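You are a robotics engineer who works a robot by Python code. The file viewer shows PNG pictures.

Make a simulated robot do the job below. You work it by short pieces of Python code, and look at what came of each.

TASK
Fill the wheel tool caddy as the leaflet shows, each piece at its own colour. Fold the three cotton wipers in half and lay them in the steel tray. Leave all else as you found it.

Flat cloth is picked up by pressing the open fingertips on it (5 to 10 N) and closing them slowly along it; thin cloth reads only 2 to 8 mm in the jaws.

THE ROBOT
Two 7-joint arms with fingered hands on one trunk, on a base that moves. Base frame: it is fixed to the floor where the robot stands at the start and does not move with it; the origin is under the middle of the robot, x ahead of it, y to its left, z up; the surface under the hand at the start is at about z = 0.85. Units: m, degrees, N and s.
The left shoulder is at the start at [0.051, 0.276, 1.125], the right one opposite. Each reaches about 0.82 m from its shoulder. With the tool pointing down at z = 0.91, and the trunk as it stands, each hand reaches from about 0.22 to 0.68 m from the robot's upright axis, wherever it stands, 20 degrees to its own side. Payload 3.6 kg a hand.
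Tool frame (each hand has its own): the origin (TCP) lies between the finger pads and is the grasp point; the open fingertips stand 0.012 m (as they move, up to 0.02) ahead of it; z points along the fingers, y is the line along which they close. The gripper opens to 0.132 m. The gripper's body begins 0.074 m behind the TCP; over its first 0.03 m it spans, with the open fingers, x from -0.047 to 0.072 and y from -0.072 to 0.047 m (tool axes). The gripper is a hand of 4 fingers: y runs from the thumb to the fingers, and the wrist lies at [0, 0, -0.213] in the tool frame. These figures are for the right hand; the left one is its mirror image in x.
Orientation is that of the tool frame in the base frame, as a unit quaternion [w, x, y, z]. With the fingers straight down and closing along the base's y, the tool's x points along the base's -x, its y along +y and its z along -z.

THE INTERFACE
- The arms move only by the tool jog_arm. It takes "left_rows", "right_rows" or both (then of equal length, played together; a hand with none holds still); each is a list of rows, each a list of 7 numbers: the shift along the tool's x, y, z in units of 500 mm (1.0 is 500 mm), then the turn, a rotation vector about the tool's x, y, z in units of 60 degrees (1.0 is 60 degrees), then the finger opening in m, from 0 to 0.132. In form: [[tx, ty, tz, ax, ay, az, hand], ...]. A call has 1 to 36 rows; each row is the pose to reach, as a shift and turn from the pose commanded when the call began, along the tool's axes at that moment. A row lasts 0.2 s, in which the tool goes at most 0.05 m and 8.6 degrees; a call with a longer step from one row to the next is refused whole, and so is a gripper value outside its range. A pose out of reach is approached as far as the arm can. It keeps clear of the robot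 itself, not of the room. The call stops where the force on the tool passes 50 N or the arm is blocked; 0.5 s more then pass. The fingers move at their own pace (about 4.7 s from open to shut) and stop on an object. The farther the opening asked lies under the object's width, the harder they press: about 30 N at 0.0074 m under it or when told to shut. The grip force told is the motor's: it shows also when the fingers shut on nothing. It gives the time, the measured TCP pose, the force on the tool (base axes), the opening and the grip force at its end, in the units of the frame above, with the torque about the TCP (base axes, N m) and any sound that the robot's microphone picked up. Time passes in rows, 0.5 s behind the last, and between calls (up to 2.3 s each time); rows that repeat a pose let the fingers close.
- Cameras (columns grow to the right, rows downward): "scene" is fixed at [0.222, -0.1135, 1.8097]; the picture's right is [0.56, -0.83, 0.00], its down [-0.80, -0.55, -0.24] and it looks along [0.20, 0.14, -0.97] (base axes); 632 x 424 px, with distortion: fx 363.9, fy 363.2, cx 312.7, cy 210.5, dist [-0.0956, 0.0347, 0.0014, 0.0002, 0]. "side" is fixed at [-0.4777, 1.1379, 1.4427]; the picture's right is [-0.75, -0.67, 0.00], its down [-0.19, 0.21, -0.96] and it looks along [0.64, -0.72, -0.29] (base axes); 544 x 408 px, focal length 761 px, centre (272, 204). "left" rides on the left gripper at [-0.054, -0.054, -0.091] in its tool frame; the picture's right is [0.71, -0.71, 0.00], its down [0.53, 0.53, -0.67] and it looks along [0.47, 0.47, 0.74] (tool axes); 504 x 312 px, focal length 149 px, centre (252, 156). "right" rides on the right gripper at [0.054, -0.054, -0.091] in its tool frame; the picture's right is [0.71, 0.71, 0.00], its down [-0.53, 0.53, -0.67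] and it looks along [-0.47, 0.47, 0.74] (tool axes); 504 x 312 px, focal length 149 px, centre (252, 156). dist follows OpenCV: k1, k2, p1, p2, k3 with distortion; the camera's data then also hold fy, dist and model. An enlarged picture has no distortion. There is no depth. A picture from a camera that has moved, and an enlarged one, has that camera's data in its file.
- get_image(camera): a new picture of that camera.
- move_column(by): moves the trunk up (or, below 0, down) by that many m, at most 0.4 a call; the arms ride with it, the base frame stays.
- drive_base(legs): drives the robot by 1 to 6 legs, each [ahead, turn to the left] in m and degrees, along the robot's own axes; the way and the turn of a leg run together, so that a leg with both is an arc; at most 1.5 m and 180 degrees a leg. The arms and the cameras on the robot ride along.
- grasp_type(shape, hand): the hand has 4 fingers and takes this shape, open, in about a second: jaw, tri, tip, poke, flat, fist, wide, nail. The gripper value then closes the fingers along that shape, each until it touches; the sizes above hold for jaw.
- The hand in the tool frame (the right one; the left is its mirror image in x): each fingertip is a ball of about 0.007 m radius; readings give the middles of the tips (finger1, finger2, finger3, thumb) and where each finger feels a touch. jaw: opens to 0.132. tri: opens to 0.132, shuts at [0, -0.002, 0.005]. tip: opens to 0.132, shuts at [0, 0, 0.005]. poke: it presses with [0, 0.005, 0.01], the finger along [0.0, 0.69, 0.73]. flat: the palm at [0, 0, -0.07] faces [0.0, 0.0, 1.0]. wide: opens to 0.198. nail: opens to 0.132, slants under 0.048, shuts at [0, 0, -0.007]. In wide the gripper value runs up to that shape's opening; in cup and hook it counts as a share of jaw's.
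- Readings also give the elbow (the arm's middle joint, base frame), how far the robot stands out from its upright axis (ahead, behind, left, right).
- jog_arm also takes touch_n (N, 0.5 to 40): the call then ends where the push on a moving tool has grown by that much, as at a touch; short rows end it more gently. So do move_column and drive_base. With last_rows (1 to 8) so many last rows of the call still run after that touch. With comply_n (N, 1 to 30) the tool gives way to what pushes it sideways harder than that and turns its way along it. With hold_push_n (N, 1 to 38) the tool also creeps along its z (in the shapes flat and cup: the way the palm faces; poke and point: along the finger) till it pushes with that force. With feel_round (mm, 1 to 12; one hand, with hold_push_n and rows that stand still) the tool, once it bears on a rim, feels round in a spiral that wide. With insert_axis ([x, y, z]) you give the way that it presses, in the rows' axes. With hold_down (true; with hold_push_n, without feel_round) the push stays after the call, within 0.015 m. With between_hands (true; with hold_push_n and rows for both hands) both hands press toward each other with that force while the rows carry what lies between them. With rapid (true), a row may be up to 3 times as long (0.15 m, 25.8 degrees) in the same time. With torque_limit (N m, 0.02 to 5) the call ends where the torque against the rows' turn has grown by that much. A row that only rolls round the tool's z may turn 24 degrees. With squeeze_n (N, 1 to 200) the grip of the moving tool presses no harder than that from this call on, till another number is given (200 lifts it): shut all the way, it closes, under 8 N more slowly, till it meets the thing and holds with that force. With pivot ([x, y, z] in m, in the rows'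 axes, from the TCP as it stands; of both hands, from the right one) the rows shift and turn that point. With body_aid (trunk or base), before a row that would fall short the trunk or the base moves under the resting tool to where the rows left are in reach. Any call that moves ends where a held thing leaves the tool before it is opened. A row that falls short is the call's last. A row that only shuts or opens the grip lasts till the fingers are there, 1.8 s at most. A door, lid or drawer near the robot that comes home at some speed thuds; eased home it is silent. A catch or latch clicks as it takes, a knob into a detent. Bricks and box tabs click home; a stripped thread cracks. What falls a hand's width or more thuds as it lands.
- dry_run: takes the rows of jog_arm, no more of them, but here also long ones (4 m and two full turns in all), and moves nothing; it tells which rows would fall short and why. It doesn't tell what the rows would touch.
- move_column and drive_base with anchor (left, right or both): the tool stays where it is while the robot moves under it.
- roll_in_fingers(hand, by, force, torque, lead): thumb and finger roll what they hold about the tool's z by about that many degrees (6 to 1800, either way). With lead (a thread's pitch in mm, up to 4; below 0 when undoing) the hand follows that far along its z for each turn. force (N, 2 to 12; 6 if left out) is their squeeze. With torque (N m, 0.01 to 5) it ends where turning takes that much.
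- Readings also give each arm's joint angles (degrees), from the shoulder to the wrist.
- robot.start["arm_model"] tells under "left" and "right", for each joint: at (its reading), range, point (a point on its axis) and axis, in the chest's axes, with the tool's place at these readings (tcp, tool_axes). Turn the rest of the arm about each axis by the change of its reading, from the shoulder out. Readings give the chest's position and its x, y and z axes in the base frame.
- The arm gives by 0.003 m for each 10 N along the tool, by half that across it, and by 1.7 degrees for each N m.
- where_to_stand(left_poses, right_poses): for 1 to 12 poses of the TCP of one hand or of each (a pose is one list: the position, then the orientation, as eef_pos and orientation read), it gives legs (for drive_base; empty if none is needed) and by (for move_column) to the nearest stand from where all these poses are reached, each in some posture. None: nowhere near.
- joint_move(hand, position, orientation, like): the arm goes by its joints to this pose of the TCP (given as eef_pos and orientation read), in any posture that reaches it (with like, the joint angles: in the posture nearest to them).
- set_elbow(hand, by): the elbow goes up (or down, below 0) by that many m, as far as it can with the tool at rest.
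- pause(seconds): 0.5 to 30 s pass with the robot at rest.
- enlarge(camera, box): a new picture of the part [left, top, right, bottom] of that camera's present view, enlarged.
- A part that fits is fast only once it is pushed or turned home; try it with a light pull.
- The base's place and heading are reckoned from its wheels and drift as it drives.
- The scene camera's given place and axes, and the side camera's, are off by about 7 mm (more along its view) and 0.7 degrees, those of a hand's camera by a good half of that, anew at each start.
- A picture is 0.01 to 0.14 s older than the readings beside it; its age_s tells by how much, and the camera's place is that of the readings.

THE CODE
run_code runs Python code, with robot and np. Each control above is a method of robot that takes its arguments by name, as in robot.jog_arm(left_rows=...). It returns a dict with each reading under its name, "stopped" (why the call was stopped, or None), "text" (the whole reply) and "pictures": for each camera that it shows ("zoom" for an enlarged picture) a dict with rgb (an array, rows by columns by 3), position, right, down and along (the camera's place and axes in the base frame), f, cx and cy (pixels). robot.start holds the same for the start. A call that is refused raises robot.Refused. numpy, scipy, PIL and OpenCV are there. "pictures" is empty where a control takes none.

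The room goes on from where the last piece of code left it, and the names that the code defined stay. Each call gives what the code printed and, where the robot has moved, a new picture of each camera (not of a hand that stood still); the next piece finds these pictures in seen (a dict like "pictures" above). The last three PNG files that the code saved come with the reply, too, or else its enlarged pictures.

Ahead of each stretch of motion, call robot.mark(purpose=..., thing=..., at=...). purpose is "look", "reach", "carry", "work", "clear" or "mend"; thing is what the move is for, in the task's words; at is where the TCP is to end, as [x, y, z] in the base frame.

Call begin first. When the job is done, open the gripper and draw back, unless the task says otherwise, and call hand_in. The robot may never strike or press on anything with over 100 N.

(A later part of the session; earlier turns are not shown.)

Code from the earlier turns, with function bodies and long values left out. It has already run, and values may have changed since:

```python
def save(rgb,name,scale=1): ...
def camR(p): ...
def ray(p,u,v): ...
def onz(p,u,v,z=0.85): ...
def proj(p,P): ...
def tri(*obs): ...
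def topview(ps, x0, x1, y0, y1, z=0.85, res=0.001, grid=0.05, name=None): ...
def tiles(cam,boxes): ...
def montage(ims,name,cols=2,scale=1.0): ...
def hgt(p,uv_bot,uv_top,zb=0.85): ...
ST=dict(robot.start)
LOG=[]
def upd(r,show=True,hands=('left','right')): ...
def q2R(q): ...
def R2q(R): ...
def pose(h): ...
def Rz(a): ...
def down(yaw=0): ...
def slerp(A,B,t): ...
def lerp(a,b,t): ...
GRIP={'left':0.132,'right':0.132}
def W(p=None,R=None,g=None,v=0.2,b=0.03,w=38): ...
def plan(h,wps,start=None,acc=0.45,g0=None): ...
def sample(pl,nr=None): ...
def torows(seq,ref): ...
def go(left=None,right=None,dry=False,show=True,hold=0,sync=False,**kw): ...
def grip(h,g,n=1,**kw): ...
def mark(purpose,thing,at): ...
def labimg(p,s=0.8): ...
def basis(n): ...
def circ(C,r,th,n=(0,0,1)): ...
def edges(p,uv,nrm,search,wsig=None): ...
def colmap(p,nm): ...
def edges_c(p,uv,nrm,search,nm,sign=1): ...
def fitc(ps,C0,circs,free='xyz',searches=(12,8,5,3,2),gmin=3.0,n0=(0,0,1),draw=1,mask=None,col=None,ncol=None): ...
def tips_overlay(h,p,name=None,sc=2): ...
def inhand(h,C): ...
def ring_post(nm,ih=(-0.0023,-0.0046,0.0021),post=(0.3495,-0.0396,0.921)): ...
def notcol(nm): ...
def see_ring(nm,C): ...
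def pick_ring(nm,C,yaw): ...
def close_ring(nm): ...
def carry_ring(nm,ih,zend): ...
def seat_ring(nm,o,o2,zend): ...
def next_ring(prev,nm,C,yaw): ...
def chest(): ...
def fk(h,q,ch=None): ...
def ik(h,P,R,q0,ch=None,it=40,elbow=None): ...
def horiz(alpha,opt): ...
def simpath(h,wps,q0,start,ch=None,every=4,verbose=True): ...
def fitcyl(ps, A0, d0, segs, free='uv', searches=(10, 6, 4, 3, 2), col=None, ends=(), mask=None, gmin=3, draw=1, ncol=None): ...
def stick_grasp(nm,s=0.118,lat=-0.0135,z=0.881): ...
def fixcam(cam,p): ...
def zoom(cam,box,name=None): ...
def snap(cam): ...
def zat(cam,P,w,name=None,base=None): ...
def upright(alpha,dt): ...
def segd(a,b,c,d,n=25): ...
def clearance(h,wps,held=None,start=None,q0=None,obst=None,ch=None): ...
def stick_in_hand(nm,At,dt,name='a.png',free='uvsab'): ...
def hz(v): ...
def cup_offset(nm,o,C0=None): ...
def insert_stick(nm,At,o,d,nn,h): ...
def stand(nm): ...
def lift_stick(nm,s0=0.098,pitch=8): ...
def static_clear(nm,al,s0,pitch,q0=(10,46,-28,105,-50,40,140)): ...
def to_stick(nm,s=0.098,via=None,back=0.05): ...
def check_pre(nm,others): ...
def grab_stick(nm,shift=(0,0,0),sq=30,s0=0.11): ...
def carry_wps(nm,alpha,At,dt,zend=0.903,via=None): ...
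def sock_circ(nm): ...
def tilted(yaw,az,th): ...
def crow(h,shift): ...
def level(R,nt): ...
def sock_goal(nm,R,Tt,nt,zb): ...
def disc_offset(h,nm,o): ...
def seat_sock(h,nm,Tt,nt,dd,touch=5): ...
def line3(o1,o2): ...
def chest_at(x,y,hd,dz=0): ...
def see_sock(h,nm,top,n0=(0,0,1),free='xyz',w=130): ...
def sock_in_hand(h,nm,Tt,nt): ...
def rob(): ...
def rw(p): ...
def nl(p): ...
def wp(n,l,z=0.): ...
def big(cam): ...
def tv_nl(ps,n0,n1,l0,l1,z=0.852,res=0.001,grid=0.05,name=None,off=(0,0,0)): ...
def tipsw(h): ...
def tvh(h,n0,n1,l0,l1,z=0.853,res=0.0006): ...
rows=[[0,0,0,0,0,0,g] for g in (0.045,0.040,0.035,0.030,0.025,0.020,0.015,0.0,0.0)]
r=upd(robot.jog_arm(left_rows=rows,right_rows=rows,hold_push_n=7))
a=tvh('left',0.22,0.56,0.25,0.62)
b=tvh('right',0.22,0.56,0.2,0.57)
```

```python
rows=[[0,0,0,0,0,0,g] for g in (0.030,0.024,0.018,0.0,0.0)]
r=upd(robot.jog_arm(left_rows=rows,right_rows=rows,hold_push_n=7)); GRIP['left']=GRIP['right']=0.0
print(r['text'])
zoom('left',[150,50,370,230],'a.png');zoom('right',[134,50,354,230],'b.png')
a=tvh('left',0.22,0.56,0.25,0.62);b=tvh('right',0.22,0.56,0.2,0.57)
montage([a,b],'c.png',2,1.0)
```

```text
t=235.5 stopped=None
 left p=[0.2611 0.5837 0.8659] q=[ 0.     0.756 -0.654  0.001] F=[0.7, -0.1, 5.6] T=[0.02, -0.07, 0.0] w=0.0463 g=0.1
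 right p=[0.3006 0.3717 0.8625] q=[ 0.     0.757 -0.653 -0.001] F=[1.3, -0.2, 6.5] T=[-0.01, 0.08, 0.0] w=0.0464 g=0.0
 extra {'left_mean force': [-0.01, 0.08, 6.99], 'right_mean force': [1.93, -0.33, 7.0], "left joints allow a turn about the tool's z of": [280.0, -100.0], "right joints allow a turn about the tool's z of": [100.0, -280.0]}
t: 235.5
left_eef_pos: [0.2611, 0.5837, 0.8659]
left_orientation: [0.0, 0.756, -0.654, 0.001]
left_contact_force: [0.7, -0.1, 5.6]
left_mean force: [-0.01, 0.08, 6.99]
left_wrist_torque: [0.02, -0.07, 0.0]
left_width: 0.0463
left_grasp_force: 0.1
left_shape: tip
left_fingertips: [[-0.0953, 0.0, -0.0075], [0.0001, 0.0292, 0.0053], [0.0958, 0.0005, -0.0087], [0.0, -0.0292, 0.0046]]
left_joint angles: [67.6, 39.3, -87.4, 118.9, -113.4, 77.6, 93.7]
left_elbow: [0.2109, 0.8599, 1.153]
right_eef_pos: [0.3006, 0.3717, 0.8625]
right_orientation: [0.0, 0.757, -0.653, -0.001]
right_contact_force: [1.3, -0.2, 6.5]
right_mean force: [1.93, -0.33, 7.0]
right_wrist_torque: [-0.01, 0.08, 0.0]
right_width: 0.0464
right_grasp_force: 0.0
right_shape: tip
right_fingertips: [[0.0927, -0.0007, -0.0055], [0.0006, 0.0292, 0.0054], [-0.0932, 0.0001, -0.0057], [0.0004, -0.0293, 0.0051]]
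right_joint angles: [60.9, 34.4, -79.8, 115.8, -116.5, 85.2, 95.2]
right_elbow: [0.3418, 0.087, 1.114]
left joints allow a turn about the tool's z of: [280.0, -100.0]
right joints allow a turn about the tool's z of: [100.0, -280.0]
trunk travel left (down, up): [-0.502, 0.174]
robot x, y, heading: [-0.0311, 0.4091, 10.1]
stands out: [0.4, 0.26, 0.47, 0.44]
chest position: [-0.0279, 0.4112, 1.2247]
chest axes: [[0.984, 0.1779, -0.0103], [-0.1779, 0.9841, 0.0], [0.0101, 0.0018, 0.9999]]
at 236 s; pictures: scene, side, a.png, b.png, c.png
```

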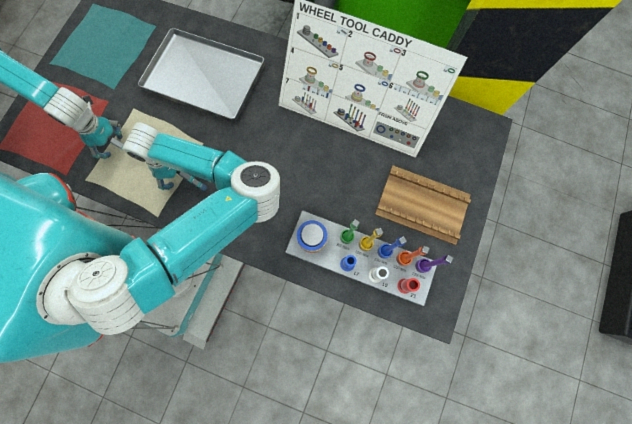

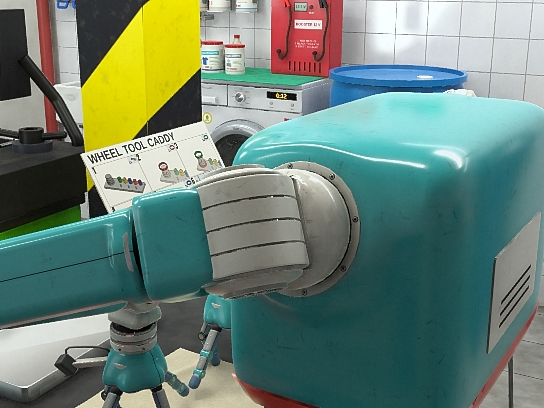

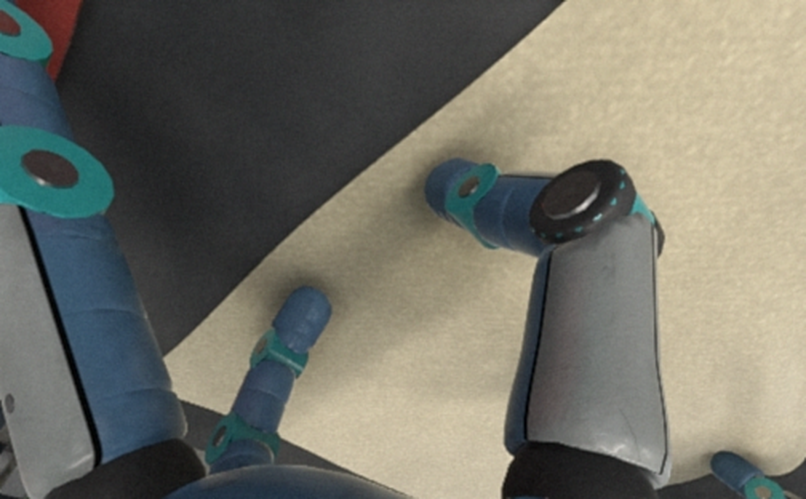

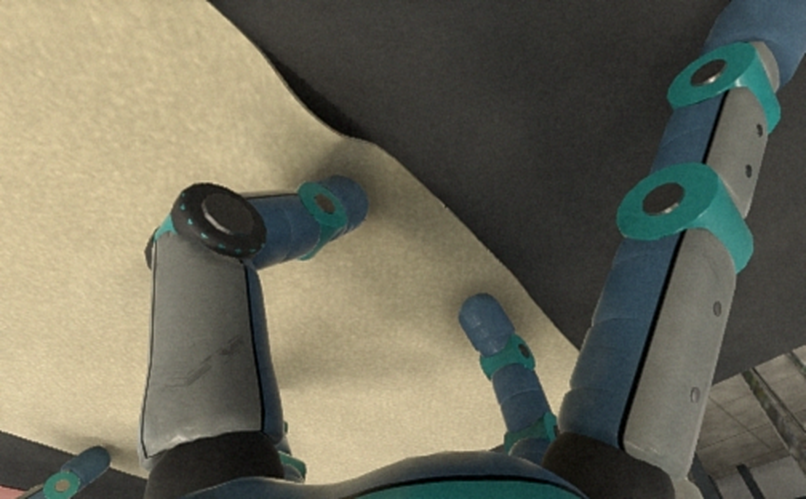

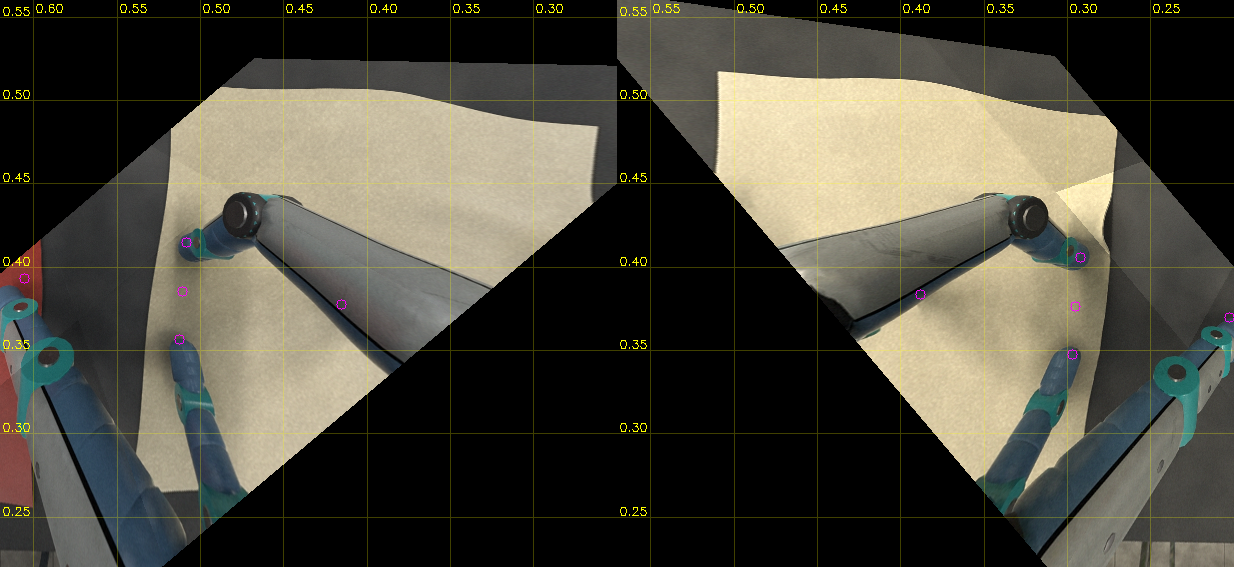

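```python
keys={}
for i,r in enumerate(LOG):
    for k in r: keys.setdefault(k,[]).append(i)
for k,v in keys.items(): print(k,len(v),v[-3:])
prev=0
for i,r in enumerate(LOG):
    if 't' in r:
        print(i,r['t'],round(r['t']-prev,1),r.get('left_shape'),r.get('left_width'),r.get('left_grasp_force'),'|',r.get('right_shape'),r.get('right_width'),r.get('right_grasp_force'),str(r.get('stopped'))[:50]);prev=r['t']
```

```text
stopped 86 [83, 84, 85]
text 86 [83, 84, 85]
t 86 [83, 84, 85]
left_eef_pos 86 [83, 84, 85]
left_orientation 86 [83, 84, 85]
left_contact_force 86 [83, 84, 85]
left_wrist_torque 86 [83, 84, 85]
left_width 86 [83, 84, 85]
left_grasp_force 86 [83, 84, 85]
left_shape 86 [83, 84, 85]
left_fingertips 86 [83, 84, 85]
left_joint angles 86 [83, 84, 85]
left_elbow 86 [83, 84, 85]
right_eef_pos 86 [83, 84, 85]
right_orientation 86 [83, 84, 85]
right_contact_force 86 [83, 84, 85]
right_wrist_torque 86 [83, 84, 85]
right_width 86 [83, 84, 85]
right_grasp_force 86 [83, 84, 85]
right_shape 86 [83, 84, 85]
right_fingertips 86 [83, 84, 85]
right_joint angles 86 [83, 84, 85]
right_elbow 86 [83, 84, 85]
left joints allow a turn about the tool's z of 35 [83, 84, 85]
trunk travel left (down, up) 86 [83, 84, 85]
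robot x, y, heading 86 [83, 84, 85]
stands out 86 [83, 84, 85]
chest position 86 [83, 84, 85]
chest axes 86 [83, 84, 85]
stopped in row 8 (left hand) 2 [1, 65]
left_mean force 28 [76, 83, 85]
left_touch 20 [63, 64, 65]
right_mean force 28 [76, 83, 85]
stopped in row 14 (left hand) 1 [4]
stopped in row 12 (left hand) 1 [10]
stopped in row 10 (left hand) 1 [15]
stopped in row 1 (left hand) 2 [18, 84]
stopped in row 7 (left hand) 1 [20]
right joints allow a turn about the tool's z of 52 [83, 84, 85]
right_touch 29 [73, 74, 75]
stopped in row 11 (right hand) 1 [31]
stopped in row 10 (right hand) 4 [43, 49, 55]
stopped in row 7 (right hand) 1 [60]
stopped in row 8 (right hand) 1 [75]
0 3.0 3.0 jaw 0.0952 0.0 | jaw 0.1319 0.1 None
1 5.3 2.3 jaw 0.095 0.0 | jaw 0.1319 0.2 stopped in row 8 (left hand): the force on the too
2 6.8 1.5 jaw 0.0707 14.9 | jaw 0.1319 0.0 None
3 9.5 2.7 jaw 0.0706 15.0 | jaw 0.1319 0.1 None
4 12.8 3.3 jaw 0.0706 15.2 | jaw 0.1319 0.1 stopped in row 14 (left hand): the force on the to
5 14.6 1.8 jaw 0.101 0.0 | jaw 0.1319 0.1 None
6 18.0 3.4 jaw 0.1003 0.1 | jaw 0.1319 0.0 None
7 18.9 0.9 jaw 0.1003 0.2 | jaw 0.1319 0.0 None
8 20.3 1.4 jaw 0.0706 14.7 | jaw 0.1319 0.0 None
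9 23.6 3.3 jaw 0.0706 15.1 | jaw 0.1319 0.1 None
10 26.6 3.0 jaw 0.0706 14.7 | jaw 0.1319 0.1 stopped in row 12 (left hand): the force on the to
11 28.1 1.5 jaw 0.094 0.0 | jaw 0.1319 0.1 None
12 31.2 3.1 jaw 0.094 0.0 | jaw 0.1319 0.0 None
13 32.5 1.3 jaw 0.0691 15.0 | jaw 0.1319 0.0 None
14 35.0 2.5 jaw 0.0691 14.8 | jaw 0.1319 0.0 None
15 37.6 2.6 jaw 0.0691 15.5 | jaw 0.1319 0.1 stopped in row 10 (left hand): the force on the to
16 39.2 1.6 jaw 0.0959 0.1 | jaw 0.1319 0.0 None
17 42.3 3.1 jaw 0.0961 0.1 | jaw 0.1319 0.1 None
18 43.6 1.3 jaw 0.0702 14.8 | jaw 0.1319 0.0 stopped in row 1 (left hand): the held thing left 
19 46.0 2.4 jaw 0.07 15.0 | jaw 0.1319 0.1 None
20 48.1 2.1 jaw 0.07 14.7 | jaw 0.1319 0.1 stopped in row 7 (left hand): the force on the too
21 49.6 1.5 jaw 0.0968 0.0 | jaw 0.1319 0.1 None
22 51.6 2.0 jaw 0.0968 0.1 | jaw 0.1319 0.0 None
23 55.2 3.6 jaw 0.07 0.1 | jaw 0.0432 0.1 None
24 56.5 1.3 jaw 0.07 0.0 | jaw 0.0432 0.2 None
25 58.6 2.1 jaw 0.07 0.2 | jaw 0.0095 0.0 None
26 59.6 1.0 jaw 0.07 0.0 | jaw 0.0398 0.0 None
27 60.4 0.8 jaw 0.07 0.0 | jaw 0.0394 0.0 None
28 61.5 1.1 jaw 0.07 0.0 | jaw 0.02 17.7 None
29 63.0 1.5 jaw 0.07 0.0 | jaw 0.0202 25.0 None
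30 67.8 4.8 jaw 0.07 0.1 | jaw 0.02 24.3 None
31 70.6 2.8 jaw 0.07 0.1 | jaw 0.0202 24.6 stopped in row 11 (right hand): the force on the t
32 72.0 1.4 jaw 0.07 0.1 | jaw 0.0403 0.1 None
33 77.1 5.1 jaw 0.07 0.0 | jaw 0.0401 0.1 None
34 79.1 2.0 jaw 0.07 0.0 | jaw 0.0157 24.9 None
35 81.1 2.0 jaw 0.07 0.0 | jaw 0.0157 24.8 None
36 86.0 4.9 jaw 0.07 0.0 | jaw 0.0157 24.9 None
37 88.6 2.6 jaw 0.07 0.1 | jaw 0.0157 24.7 stopped in row 10 (right hand): the force on the t
38 89.9 1.3 jaw 0.07 0.1 | jaw 0.0398 0.0 None
39 95.7 5.8 jaw 0.07 0.0 | jaw 0.0401 0.0 None
40 97.1 1.4 jaw 0.07 0.1 | jaw 0.0194 27.1 None
41 98.3 1.2 jaw 0.07 0.0 | jaw 0.0203 30.3 None
42 103.1 4.8 jaw 0.07 0.1 | jaw 0.0202 30.3 None
43 105.8 2.7 jaw 0.07 0.0 | jaw 0.0205 30.2 stopped in row 10 (right hand): the force on the t
44 107.0 1.2 jaw 0.07 0.2 | jaw 0.0412 0.0 None
45 112.8 5.8 jaw 0.07 0.1 | jaw 0.0405 0.1 None
46 114.5 1.7 jaw 0.07 0.1 | jaw 0.0247 27.3 None
47 115.7 1.2 jaw 0.07 0.0 | jaw 0.0245 30.0 None
48 119.8 4.1 jaw 0.07 0.0 | jaw 0.0247 29.7 None
49 122.5 2.7 jaw 0.07 0.1 | jaw 0.0247 30.3 stopped in row 10 (right hand): the force on the t
50 124.0 1.5 jaw 0.07 0.0 | jaw 0.0398 0.0 None
51 129.1 5.1 jaw 0.07 0.0 | jaw 0.0403 0.0 None
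52 131.1 2.0 jaw 0.07 0.0 | jaw 0.0218 29.8 None
53 132.9 1.8 jaw 0.07 0.1 | jaw 0.0218 29.7 None
54 137.2 4.3 jaw 0.07 0.1 | jaw 0.022 30.2 None
55 139.8 2.6 jaw 0.07 0.0 | jaw 0.022 29.7 stopped in row 10 (right hand): the force on the t
56 141.1 1.3 jaw 0.07 0.1 | jaw 0.0414 0.0 None
57 146.3 5.2 jaw 0.0592 0.2 | jaw 0.0601 0.0 None
58 148.3 2.0 jaw 0.0247 15.1 | jaw 0.0283 14.8 None
59 150.8 2.5 jaw 0.0247 15.2 | jaw 0.0283 14.7 None
60 152.7 1.9 jaw 0.0247 15.2 | jaw 0.0284 15.1 stopped in row 7 (right hand): the force on the to
61 153.9 1.2 jaw 0.0247 15.2 | jaw 0.0464 0.0 None
62 156.6 2.7 jaw 0.0247 14.9 | jaw 0.0585 0.1 None
63 158.3 1.7 jaw 0.0247 14.5 | jaw 0.0585 0.0 None
64 161.3 3.0 jaw 0.0247 15.0 | jaw 0.0585 0.0 None
65 163.6 2.3 jaw 0.0248 15.1 | jaw 0.0585 0.2 stopped in row 8 (left hand): the force on the too
66 164.8 1.2 jaw 0.0436 0.0 | jaw 0.0585 0.1 None
67 168.1 3.3 jaw 0.0594 0.0 | jaw 0.0585 0.1 None
68 171.2 3.1 jaw 0.0594 0.0 | jaw 0.0585 0.1 None
69 174.0 2.8 jaw 0.0594 0.1 | jaw 0.0569 0.1 None
70 175.2 1.2 jaw 0.0594 0.1 | jaw 0.0569 0.0 None
71 177.0 1.8 jaw 0.0594 0.0 | jaw 0.0293 10.7 None
72 179.5 2.5 jaw 0.0594 0.1 | jaw 0.029 15.1 None
73 182.2 2.7 jaw 0.0594 0.1 | jaw 0.029 14.6 None
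74 186.3 4.1 jaw 0.0594 0.0 | jaw 0.0297 14.9 None
75 188.5 2.2 jaw 0.0594 0.1 | jaw 0.0292 14.9 stopped in row 8 (right hand): the force on the to
76 189.7 1.2 jaw 0.0594 0.0 | jaw 0.0441 0.1 None
77 193.7 4.0 jaw 0.0594 0.0 | jaw 0.0614 0.1 None
78 204.9 11.2 jaw 0.0594 0.1 | jaw 0.0614 0.0 None
79 206.4 1.5 jaw 0.0594 0.1 | jaw 0.0614 0.0 None
80 207.3 0.9 tip 0.1316 0.0 | jaw 0.0614 0.1 None
81 208.2 0.9 tip 0.1318 0.0 | tip 0.126 0.1 None
82 211.9 3.7 tip 0.0499 0.1 | tip 0.0506 0.1 None
83 213.6 1.7 tip 0.0499 0.1 | tip 0.0499 0.1 None
84 214.7 1.1 tip 0.0414 0.1 | tip 0.0745 0.1 stopped in row 1 (left hand): the held thing left 
85 235.5 20.8 tip 0.0463 0.1 | tip 0.0464 0.0 None
at 236 s; pictures: none, as the robot has not moved
```

```python
r=robot.get_image(camera='left');print(r.keys());print(r['text'])
r=robot.dry_run(left_rows=[[0,0,0,0,0,0,0.0]],right_rows=[[0,0,0,0,0,0,0.0]]);print(r['text'])
print(LOG[18]['text'])
print(robot.start['text'][:3000])
```

```text
dict_keys(['stopped', 'text', 'taken', 'pictures'])
taken
every row is in reach
left fingertips at the last pose, as now bent (base frame): [[0.247, 0.678, 0.871], [0.232, 0.58, 0.858], [0.275, 0.489, 0.872], [0.29, 0.588, 0.858]]
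right fingertips at the last pose, as now bent (base frame): [[0.313, 0.28, 0.864], [0.271, 0.367, 0.854], [0.286, 0.463, 0.865], [0.328, 0.375, 0.854]]
t: 43.6
left_eef_pos: [0.4474, 0.1397, 0.866]
left_orientation: [0.001, 0.002, 1.0, -0.001]
left_contact_force: [0.0, 0.2, -0.2]
left_mean force: [0.08, 0.08, -0.08]
left_wrist_torque: [-0.04, 0.03, 0.01]
left_width: 0.0702
left_grasp_force: 14.8
left_shape: jaw
left_fingertips: [[-0.0425, 0.0003, 0.0055], [-0.0005, 0.0394, 0.0047], [0.0414, -0.0001, 0.0046], [-0.0001, -0.0427, 0.0055]]
left_touch: [[-0.0378, 0.0006, 0.0051], [-0.0003, 0.0361, 0.0053], [0.037, -0.0007, 0.0053], [-0.0002, -0.0394, 0.0049]]
left_joint angles: [80.8, 45.5, -74.6, 102.7, -93.3, 85.1, -16.8]
left_elbow: [0.3361, 0.4069, 1.1062]
right_eef_pos: [0.3601, -0.328, 0.9999]
right_orientation: [0.0, 0.003, 1.0, -0.003]
right_contact_force: [0.0, -0.1, 0.1]
right_mean force: [-0.01, 0.02, -0.08]
right_wrist_torque: [-0.01, 0.0, -0.01]
right_width: 0.1319
right_grasp_force: 0.0
right_shape: jaw
right_fingertips: [[0.0721, -0.0008, 0.0051], [-0.0004, 0.0724, 0.0051], [-0.0718, -0.0003, 0.0053], [0.0003, -0.0725, 0.0053]]
right_joint angles: [67.2, 83.7, -43.3, 125.1, -75.4, 100.2, 149.6]
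right_elbow: [0.1912, -0.5549, 1.157]
left joints allow a turn about the tool's z of: [150.0, -190.0]
trunk travel left (down, up): [-0.381, 0.294]
robot x, y, heading: [-0.0032, -0.001, 0.1]
stands out: [0.53, 0.25, 0.47, 0.62]
chest position: [0.0107, -0.0001, 1.1041]
chest axes: [[0.9989, 0.0, -0.0472], [0.0, 1.0, 0.0], [0.0472, 0.0, 0.9989]]
stopped in row 1 (left hand): the held thing left the tool; the commanded pose is now the measured one
t: 0.0
left_eef_pos: [0.4145, 0.0394, 1.0514]
left_orientation: [0.001, 0.004, 1.0, 0.0]
left_contact_force: [0.0, 0.0, 0.0]
left_wrist_torque: [0.0, 0.0, 0.0]
left_width: 0.1319
left_grasp_force: 0.2
left_shape: jaw
left_fingertips: [[-0.0726, 0.0001, 0.0053], [-0.0008, 0.0724, 0.0038], [0.0732, 0.0001, 0.005], [0.0001, -0.0725, 0.0049]]
left_joint angles: [101.3, 33.7, -62.6, 93.3, -76.5, 101.9, -7.1]
left_elbow: [0.352, 0.3149, 1.2]
right_eef_pos: [0.3601, -0.3282, 0.9999]
right_orientation: [0.001, 0.003, 1.0, -0.003]
right_contact_force: [0.0, 0.0, 0.0]
right_wrist_torque: [0.0, 0.0, 0.0]
right_width: 0.1319
right_grasp_force: 0.1
right_shape: jaw
right_fingertips: [[0.0721, -0.0008, 0.0051], [-0.0004, 0.0724, 0.0051], [-0.0718, -0.0003, 0.0053], [0.0003, -0.0725, 0.0053]]
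right_joint angles: [67.5, 83.9, -43.3, 125.1, -75.1, 100.3, 149.6]
right_elbow: [0.19, -0.5553, 1.1567]
trunk travel left (down, up): [-0.38, 0.296]
robot x, y, heading: [-0.0032, -0.001, 0.1]
stands out: [0.5, 0.25, 0.38, 0.62]
chest position: [0.0109, -0.0001, 1.1024]
chest axes: [[0.9989, 0.0, -0.0479], [0.0, 1.0, 0.0], [0.0479, 0.0, 0.9989]]
at 236 s; pictures: scene, side
```

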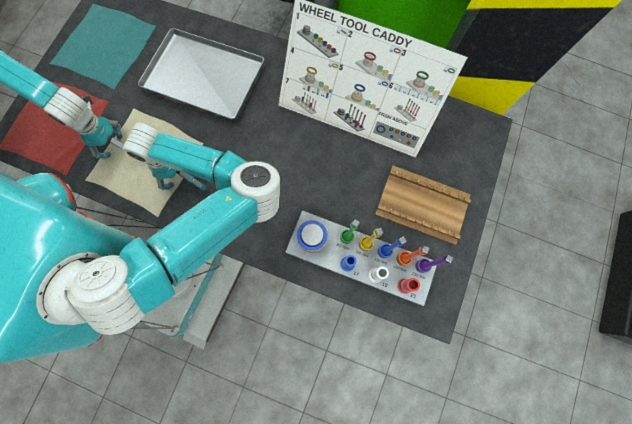

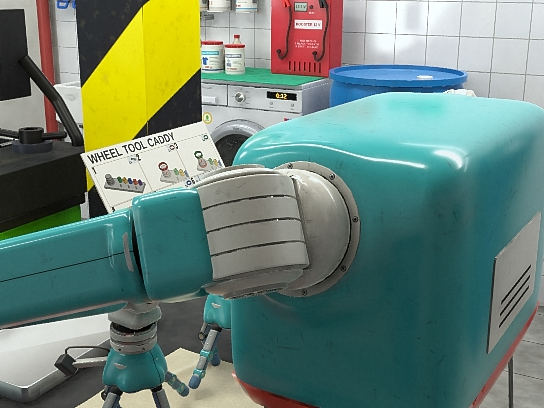

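```python
rows=[[0,0,0,0,0,0,0.0]]
r=upd(robot.jog_arm(left_rows=rows,right_rows=rows,hold_push_n=7,squeeze_n=200)); GRIP['left']=GRIP['right']=0.0
print(r['text'])
zoom('left',[150,50,370,230],'a.png');zoom('right',[134,50,354,230],'b.png')
a=tvh('left',0.22,0.56,0.25,0.62);b=tvh('right',0.22,0.56,0.2,0.57)
montage([a,b],'c.png',2,1.0)
```

```text
t=236.2 stopped=None
 left p=[0.2615 0.5837 0.8661] q=[-0.001  0.756 -0.654  0.002] F=[0.6, 0.3, 7.8] T=[0.02, -0.06, 0.0] w=0.0452 g=0.0
 right p=[0.3007 0.3717 0.8625] q=[ 0.     0.757 -0.653 -0.001] F=[1.2, -0.8, 8.7] T=[-0.01, 0.02, -0.02] w=0.0463 g=0.1
 extra {"left joints allow a turn about the tool's z of": [280.0, -100.0], "right joints allow a turn about the tool's z of": [100.0, -280.0]}
t: 236.2
left_eef_pos: [0.2615, 0.5837, 0.8661]
left_orientation: [-0.001, 0.756, -0.654, 0.002]
left_contact_force: [0.6, 0.3, 7.8]
left_wrist_torque: [0.02, -0.06, 0.0]
left_width: 0.0452
left_grasp_force: 0.0
left_shape: tip
left_fingertips: [[-0.0953, 0.0, -0.0075], [-0.0006, 0.0296, 0.0048], [0.0958, 0.0005, -0.0087], [0.0, -0.0292, 0.0046]]
left_joint angles: [67.6, 39.3, -87.4, 118.9, -113.6, 77.6, 93.7]
left_elbow: [0.211, 0.86, 1.1542]
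right_eef_pos: [0.3007, 0.3717, 0.8625]
right_orientation: [0.0, 0.757, -0.653, -0.001]
right_contact_force: [1.2, -0.8, 8.7]
right_wrist_torque: [-0.01, 0.02, -0.02]
right_width: 0.0463
right_grasp_force: 0.1
right_shape: tip
right_fingertips: [[0.0924, -0.0001, -0.0052], [-0.0001, 0.03, 0.0046], [-0.0932, 0.0001, -0.0057], [0.0004, -0.0293, 0.0051]]
right_joint angles: [60.9, 34.4, -79.8, 115.7, -116.4, 85.1, 95.1]
right_elbow: [0.3418, 0.087, 1.114]
left joints allow a turn about the tool's z of: [280.0, -100.0]
right joints allow a turn about the tool's z of: [100.0, -280.0]
trunk travel left (down, up): [-0.502, 0.174]
robot x, y, heading: [-0.0311, 0.4091, 10.1]
stands out: [0.4, 0.26, 0.47, 0.44]
chest position: [-0.0282, 0.4111, 1.2247]
chest axes: [[0.984, 0.1779, -0.0101], [-0.1779, 0.9841, 0.0001], [0.0099, 0.0017, 0.9999]]
at 236 s; pictures: scene, side, a.png, b.png, c.png
```

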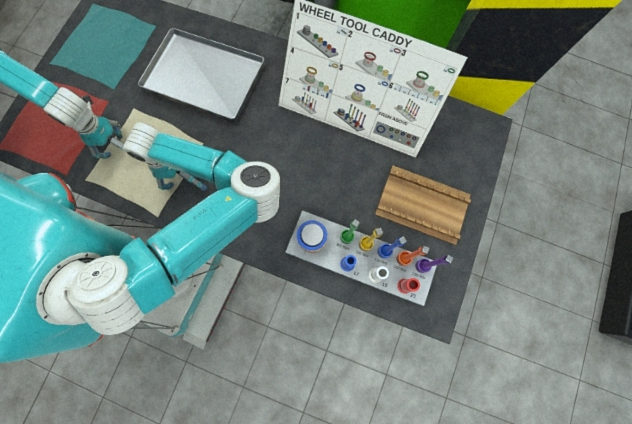

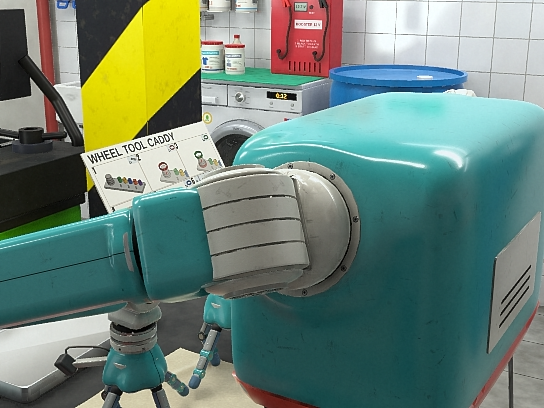

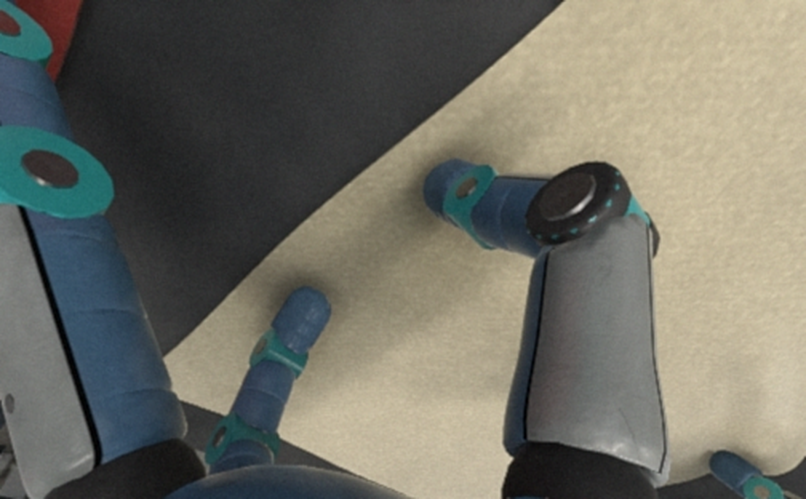

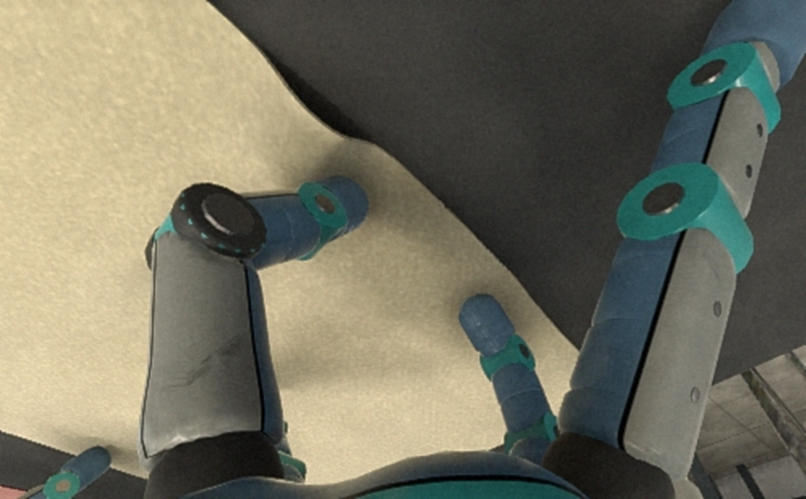

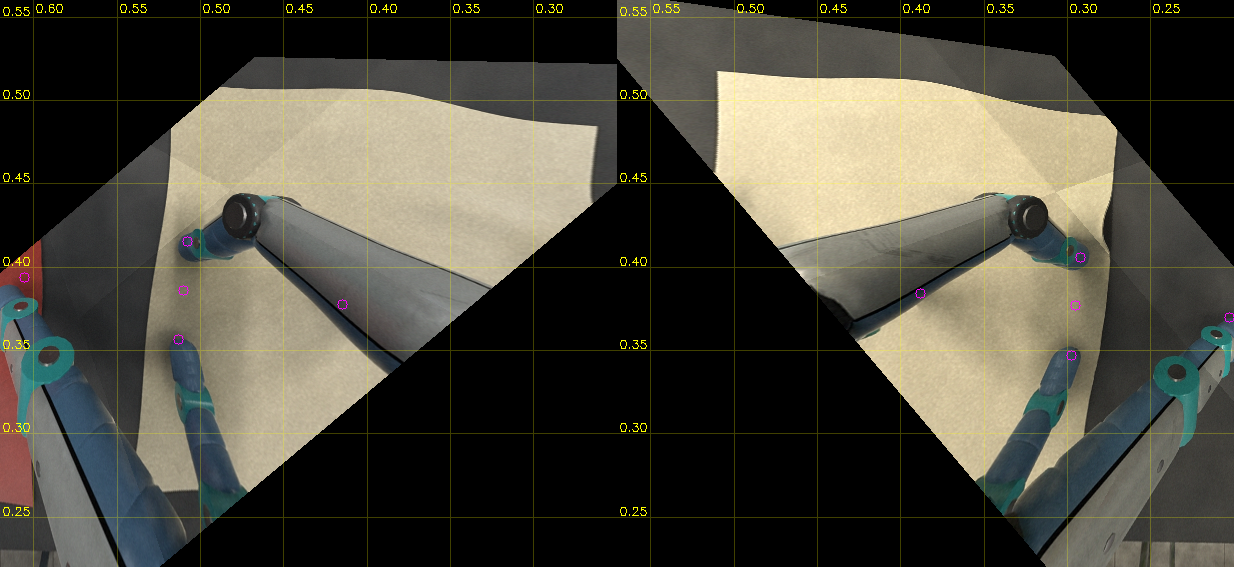

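```python
mark('mend','cream cotton wiper',pose('left')[0])
rows=[[0,0,0,0,0,0,0.0]]*6
r=upd(robot.jog_arm(left_rows=rows,right_rows=rows,hold_push_n=3))
print(ST['left_fingertips'],ST['right_fingertips'])
zoom('left',[150,50,370,230],'a.png');zoom('right',[134,50,354,230],'b.png')
```

```text
t=237.9 stopped=None
 left p=[0.2612 0.584  0.8666] q=[ 0.001  0.756 -0.654 -0.001] F=[-0.5, -0.6, 3.5] T=[0.05, -0.04, 0.02] w=0.0454 g=0.0
 right p=[0.2998 0.3717 0.8629] q=[ 0.001  0.757 -0.654 -0.001] F=[0.3, 0.6, 2.2] T=[0.05, 0.05, -0.03] w=0.0454 g=0.0
 extra {'left_mean force': [-0.2, -0.35, 3.94], 'right_mean force': [0.85, 0.58, 3.47], "left joints allow a turn about the tool's z of": [280.0, -100.0], "right joints allow a turn about the tool's z of": [100.0, -280.0]}
[[-0.0953, 0.0, -0.0075], [-0.0005, 0.0301, 0.0058], [0.0958, 0.0005, -0.0087], [0.0, -0.0301, 0.0052]] [[0.0924, -0.0001, -0.0052], [-0.0001, 0.0293, 0.0053], [-0.0932, 0.0001, -0.0057], [0.0004, -0.0293, 0.0051]]
at 238 s; pictures: scene, side, a.png, b.png
```

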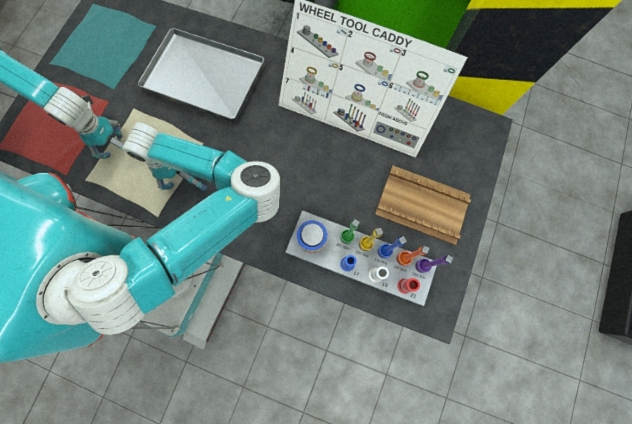

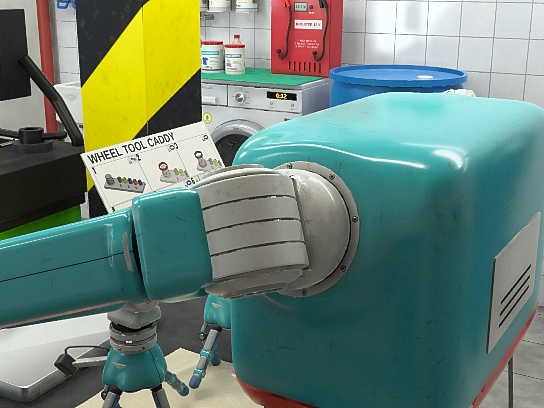

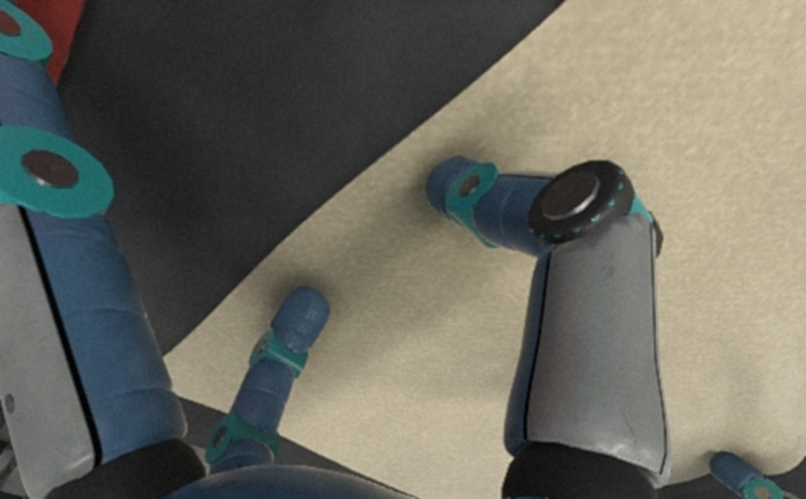

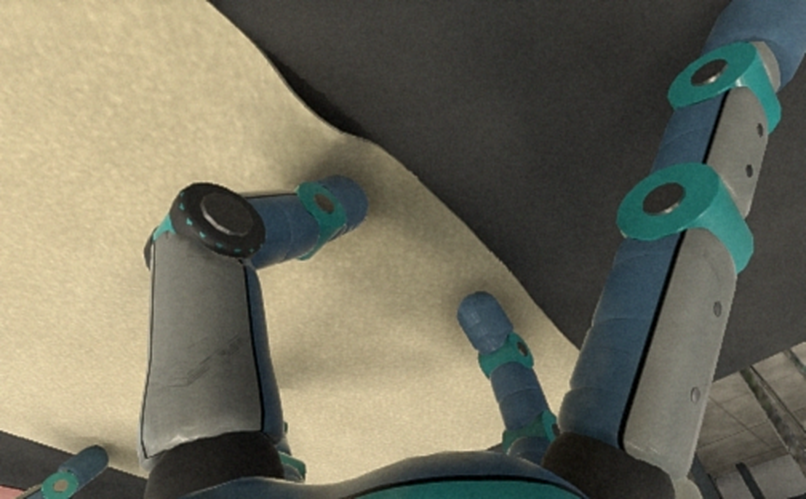

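```python
rows=[[0,0,0,0,0,0,0.054]]*2
r=upd(robot.jog_arm(left_rows=rows,right_rows=rows,hold_push_n=3))
print(ST['left_fingertips'],ST['right_fingertips'])
rows=[[0,0,0,0,0,0,0.054]]*2+[[0,0,0,0,0,0,0.0]]
r=upd(robot.jog_arm(left_rows=rows,right_rows=rows,hold_push_n=5,squeeze_n=7))
print(ST['left_fingertips'],ST['right_fingertips'],r.get('left_touch'),r.get('right_touch'))
zoom('left',[150,50,370,230],'a.png');zoom('right',[134,50,354,230],'b.png')
a=tvh('left',0.22,0.56,0.25,0.62);b=tvh('right',0.22,0.56,0.2,0.57)
montage([a,b],'c.png',2,1.0)
```

```text
t=239.0 stopped=None
 left p=[0.2614 0.5842 0.8655] q=[ 0.     0.756 -0.654  0.   ] F=[-0.3, 0.0, 0.3] T=[-0.01, -0.06, 0.0] w=0.0513 g=0.0
 right p=[0.2997 0.371  0.8614] q=[ 0.002  0.757 -0.654  0.   ] F=[0.3, 0.1, 0.0] T=[-0.02, 0.02, 0.0] w=0.0466 g=6.2
 extra {'left_mean force': [-0.2, -0.21, 1.88], 'right_mean force': [-0.44, -0.14, 2.35], "left joints allow a turn about the tool's z of": [280.0, -100.0], "right joints allow a turn about the tool's z of": [100.0, -280.0]}
[[-0.0935, 0.0006, -0.0065], [-0.0004, 0.027, 0.0028], [0.0952, -0.0003, -0.0079], [0.0004, -0.0317, 0.005]] [[0.0902, 0.0, -0.0038], [-0.0001, 0.0252, 0.0028], [-0.0901, 0.0005, -0.004], [-0.0006, -0.0248, 0.0025]]
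t=241.3 stopped=stopped in row 3 (left hand): the held thing left the tool; the commanded pose is now the measured one
 left p=[0.2611 0.5844 0.8657] q=[-0.001  0.756 -0.654  0.001] F=[-0.3, 0.4, 4.9] T=[0.08, -0.07, 0.01] w=0.0205 g=0.0
 right p=[0.2992 0.3711 0.862 ] q=[ 0.001  0.757 -0.653  0.   ] F=[0.3, -0.2, 0.0] T=[0.03, 0.06, 0.0] w=0.0277 g=7.3
 extra {'left_mean force': [-0.77, 0.43, 4.77], 'right_mean force': [0.23, -0.94, 5.61], "left joints allow a turn about the tool's z of": [280.0, -100.0], "right joints allow a turn about the tool's z of": [100.0, -280.0], 'stopped in row 3 (left hand)': 'the held thing left the tool; the commanded pose is now the measured one'}
[[-0.096, -0.0003, -0.0091], [-0.0007, 0.0159, 0.0051], [0.0958, 0.0002, -0.0091], [0.0, -0.015, 0.0048]] [[0.0854, 0.0001, -0.0013], [0.0003, 0.0119, 0.001], [-0.0871, 0.0, -0.0022], [-0.0005, -0.0148, 0.0023]] None None
at 242 s; pictures: scene, right, left, side, a.png, b.png, c.png
```

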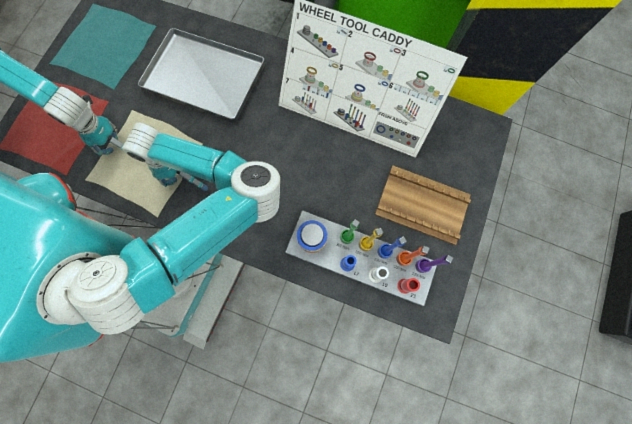

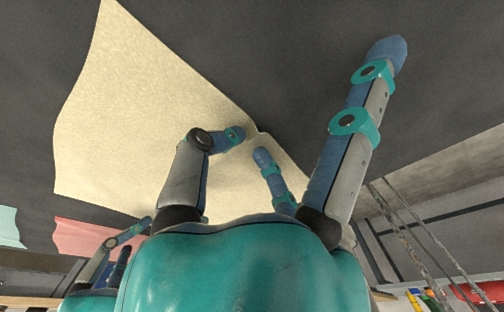

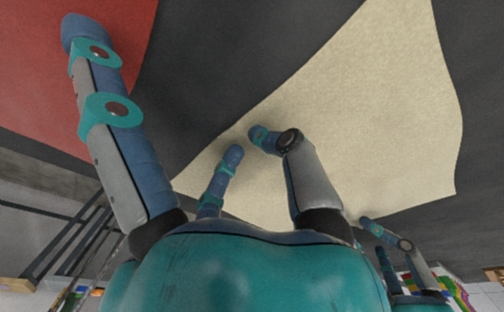

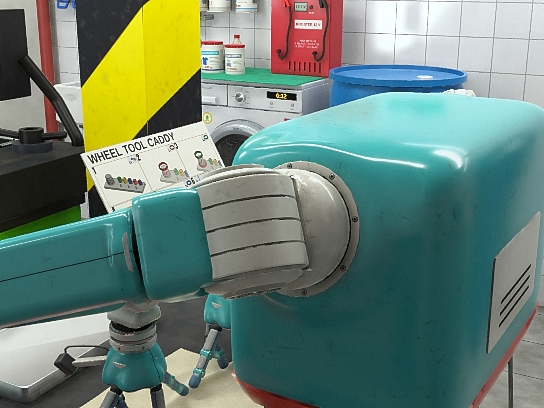

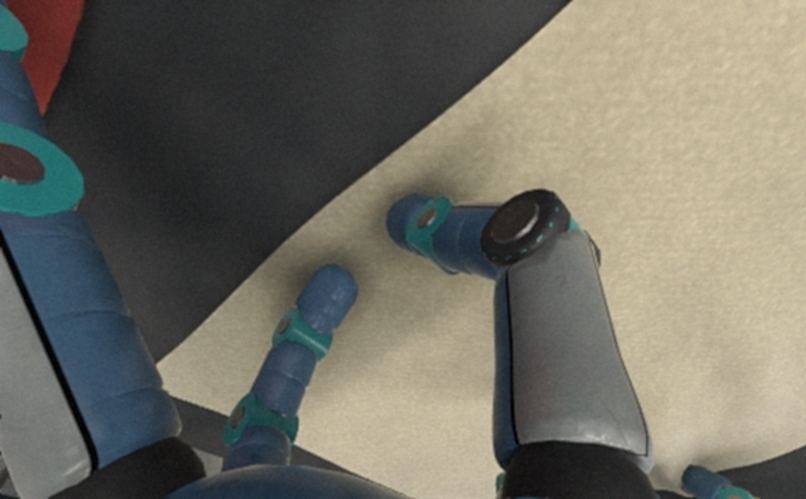

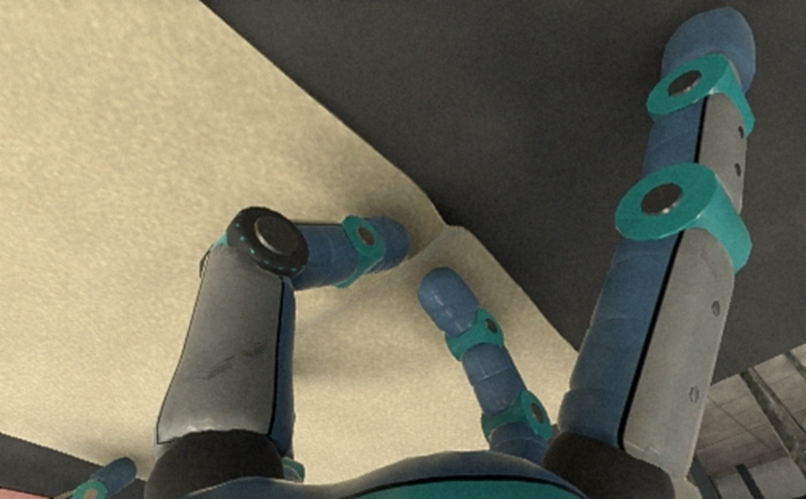

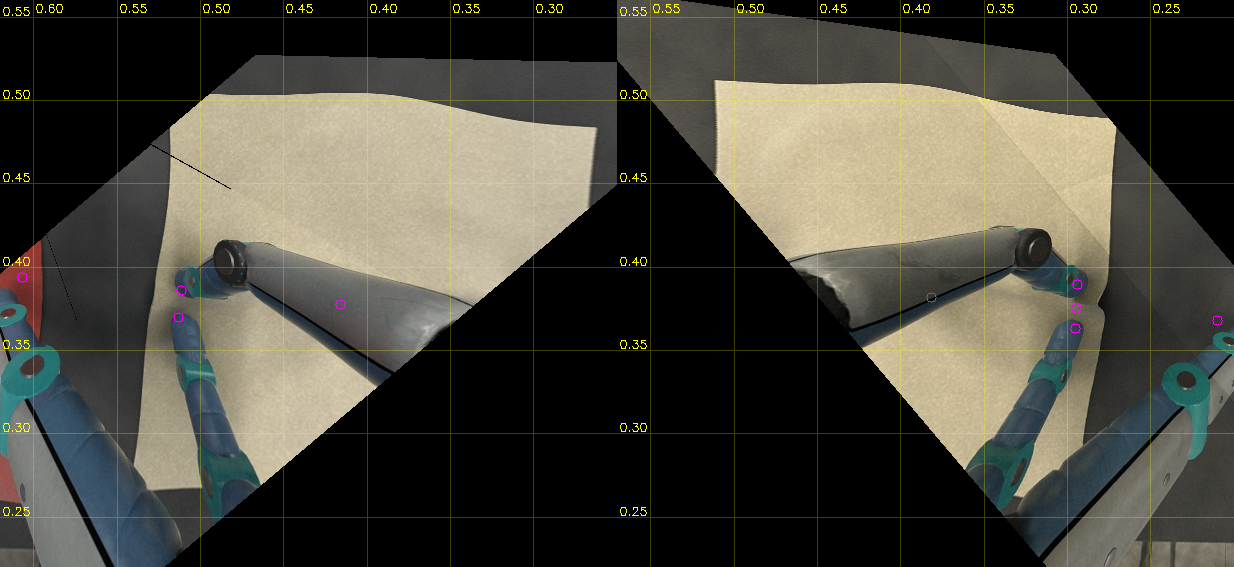

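```python
zoom('left',[200,100,320,175],'a.png');zoom('right',[194,100,314,175],'b.png')
a=tvh('left',0.22,0.56,0.25,0.62);b=tvh('right',0.22,0.56,0.2,0.57)
montage([a,b],'c.png',2,1.0)
```

```text
at 242 s; pictures: a.png, b.png, c.png
```

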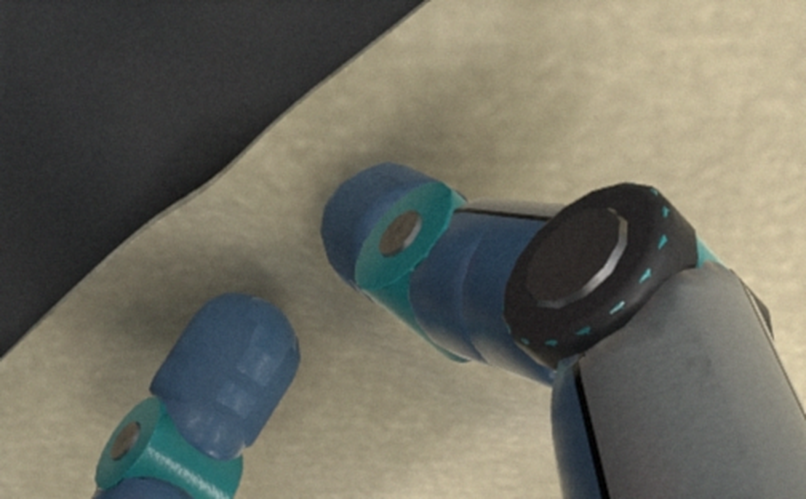

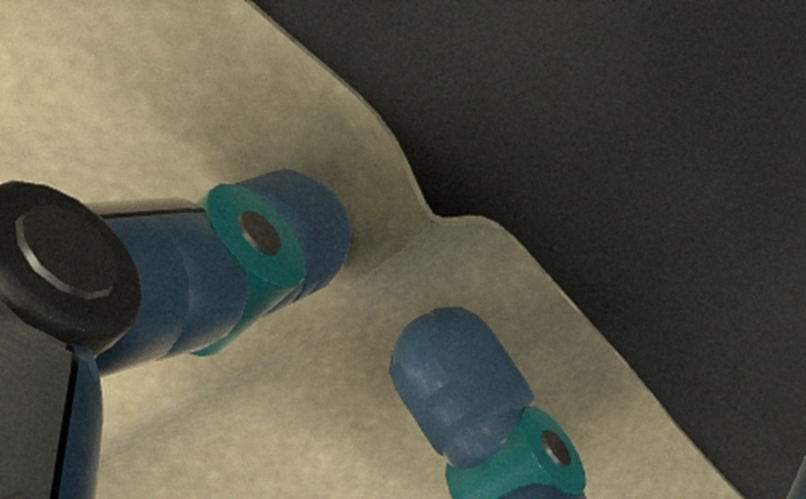

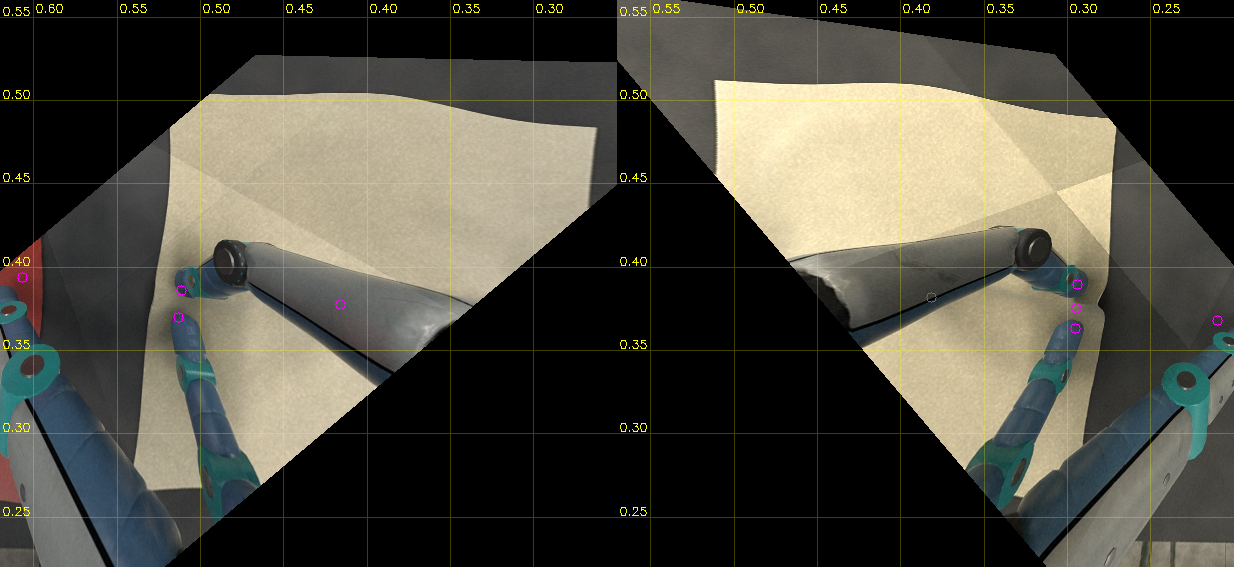

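```python
rows=[[0,0,0,0,0,0,0.0]]*5
r=upd(robot.jog_arm(right_rows=rows,hold_push_n=5,squeeze_n=15))
print(ST['left_fingertips'],ST['right_fingertips'],r.get('left_touch'),r.get('right_touch'))
zoom('left',[200,100,320,175],'a.png');zoom('right',[194,100,314,175],'b.png')
a=tvh('left',0.22,0.56,0.25,0.62);b=tvh('right',0.22,0.56,0.2,0.57)
montage([a,b],'c.png',2,1.0)
```

```text
t=243.5 stopped=None
 left p=[0.2607 0.584  0.866 ] q=[ 0.     0.756 -0.654  0.   ] F=[-1.4, -0.2, 4.9] T=[0.0, -0.06, 0.01] w=0.0054 g=7.2
 right p=[0.3002 0.3715 0.8628] q=[ 0.001  0.757 -0.653  0.   ] F=[0.1, 0.0, 0.1] T=[0.0, 0.01, 0.0] w=0.0000 g=15.3
 extra {'left_mean force': [-0.71, -0.2, 4.06], 'right_mean force': [-0.54, -0.69, 3.85], "right joints allow a turn about the tool's z of": [100.0, -280.0]}
[[-0.081, -0.0003, 0.0027], [0.0, 0.0091, 0.0046], [0.0825, -0.0001, 0.0019], [-0.0005, -0.0029, 0.0046]] [[0.0882, 0.0, -0.003], [0.0001, -0.0009, 0.0039], [-0.0871, 0.0, -0.0022], [-0.0001, -0.0074, 0.0039]] None None
at 244 s; pictures: scene, right, side, a.png, b.png, c.png
```

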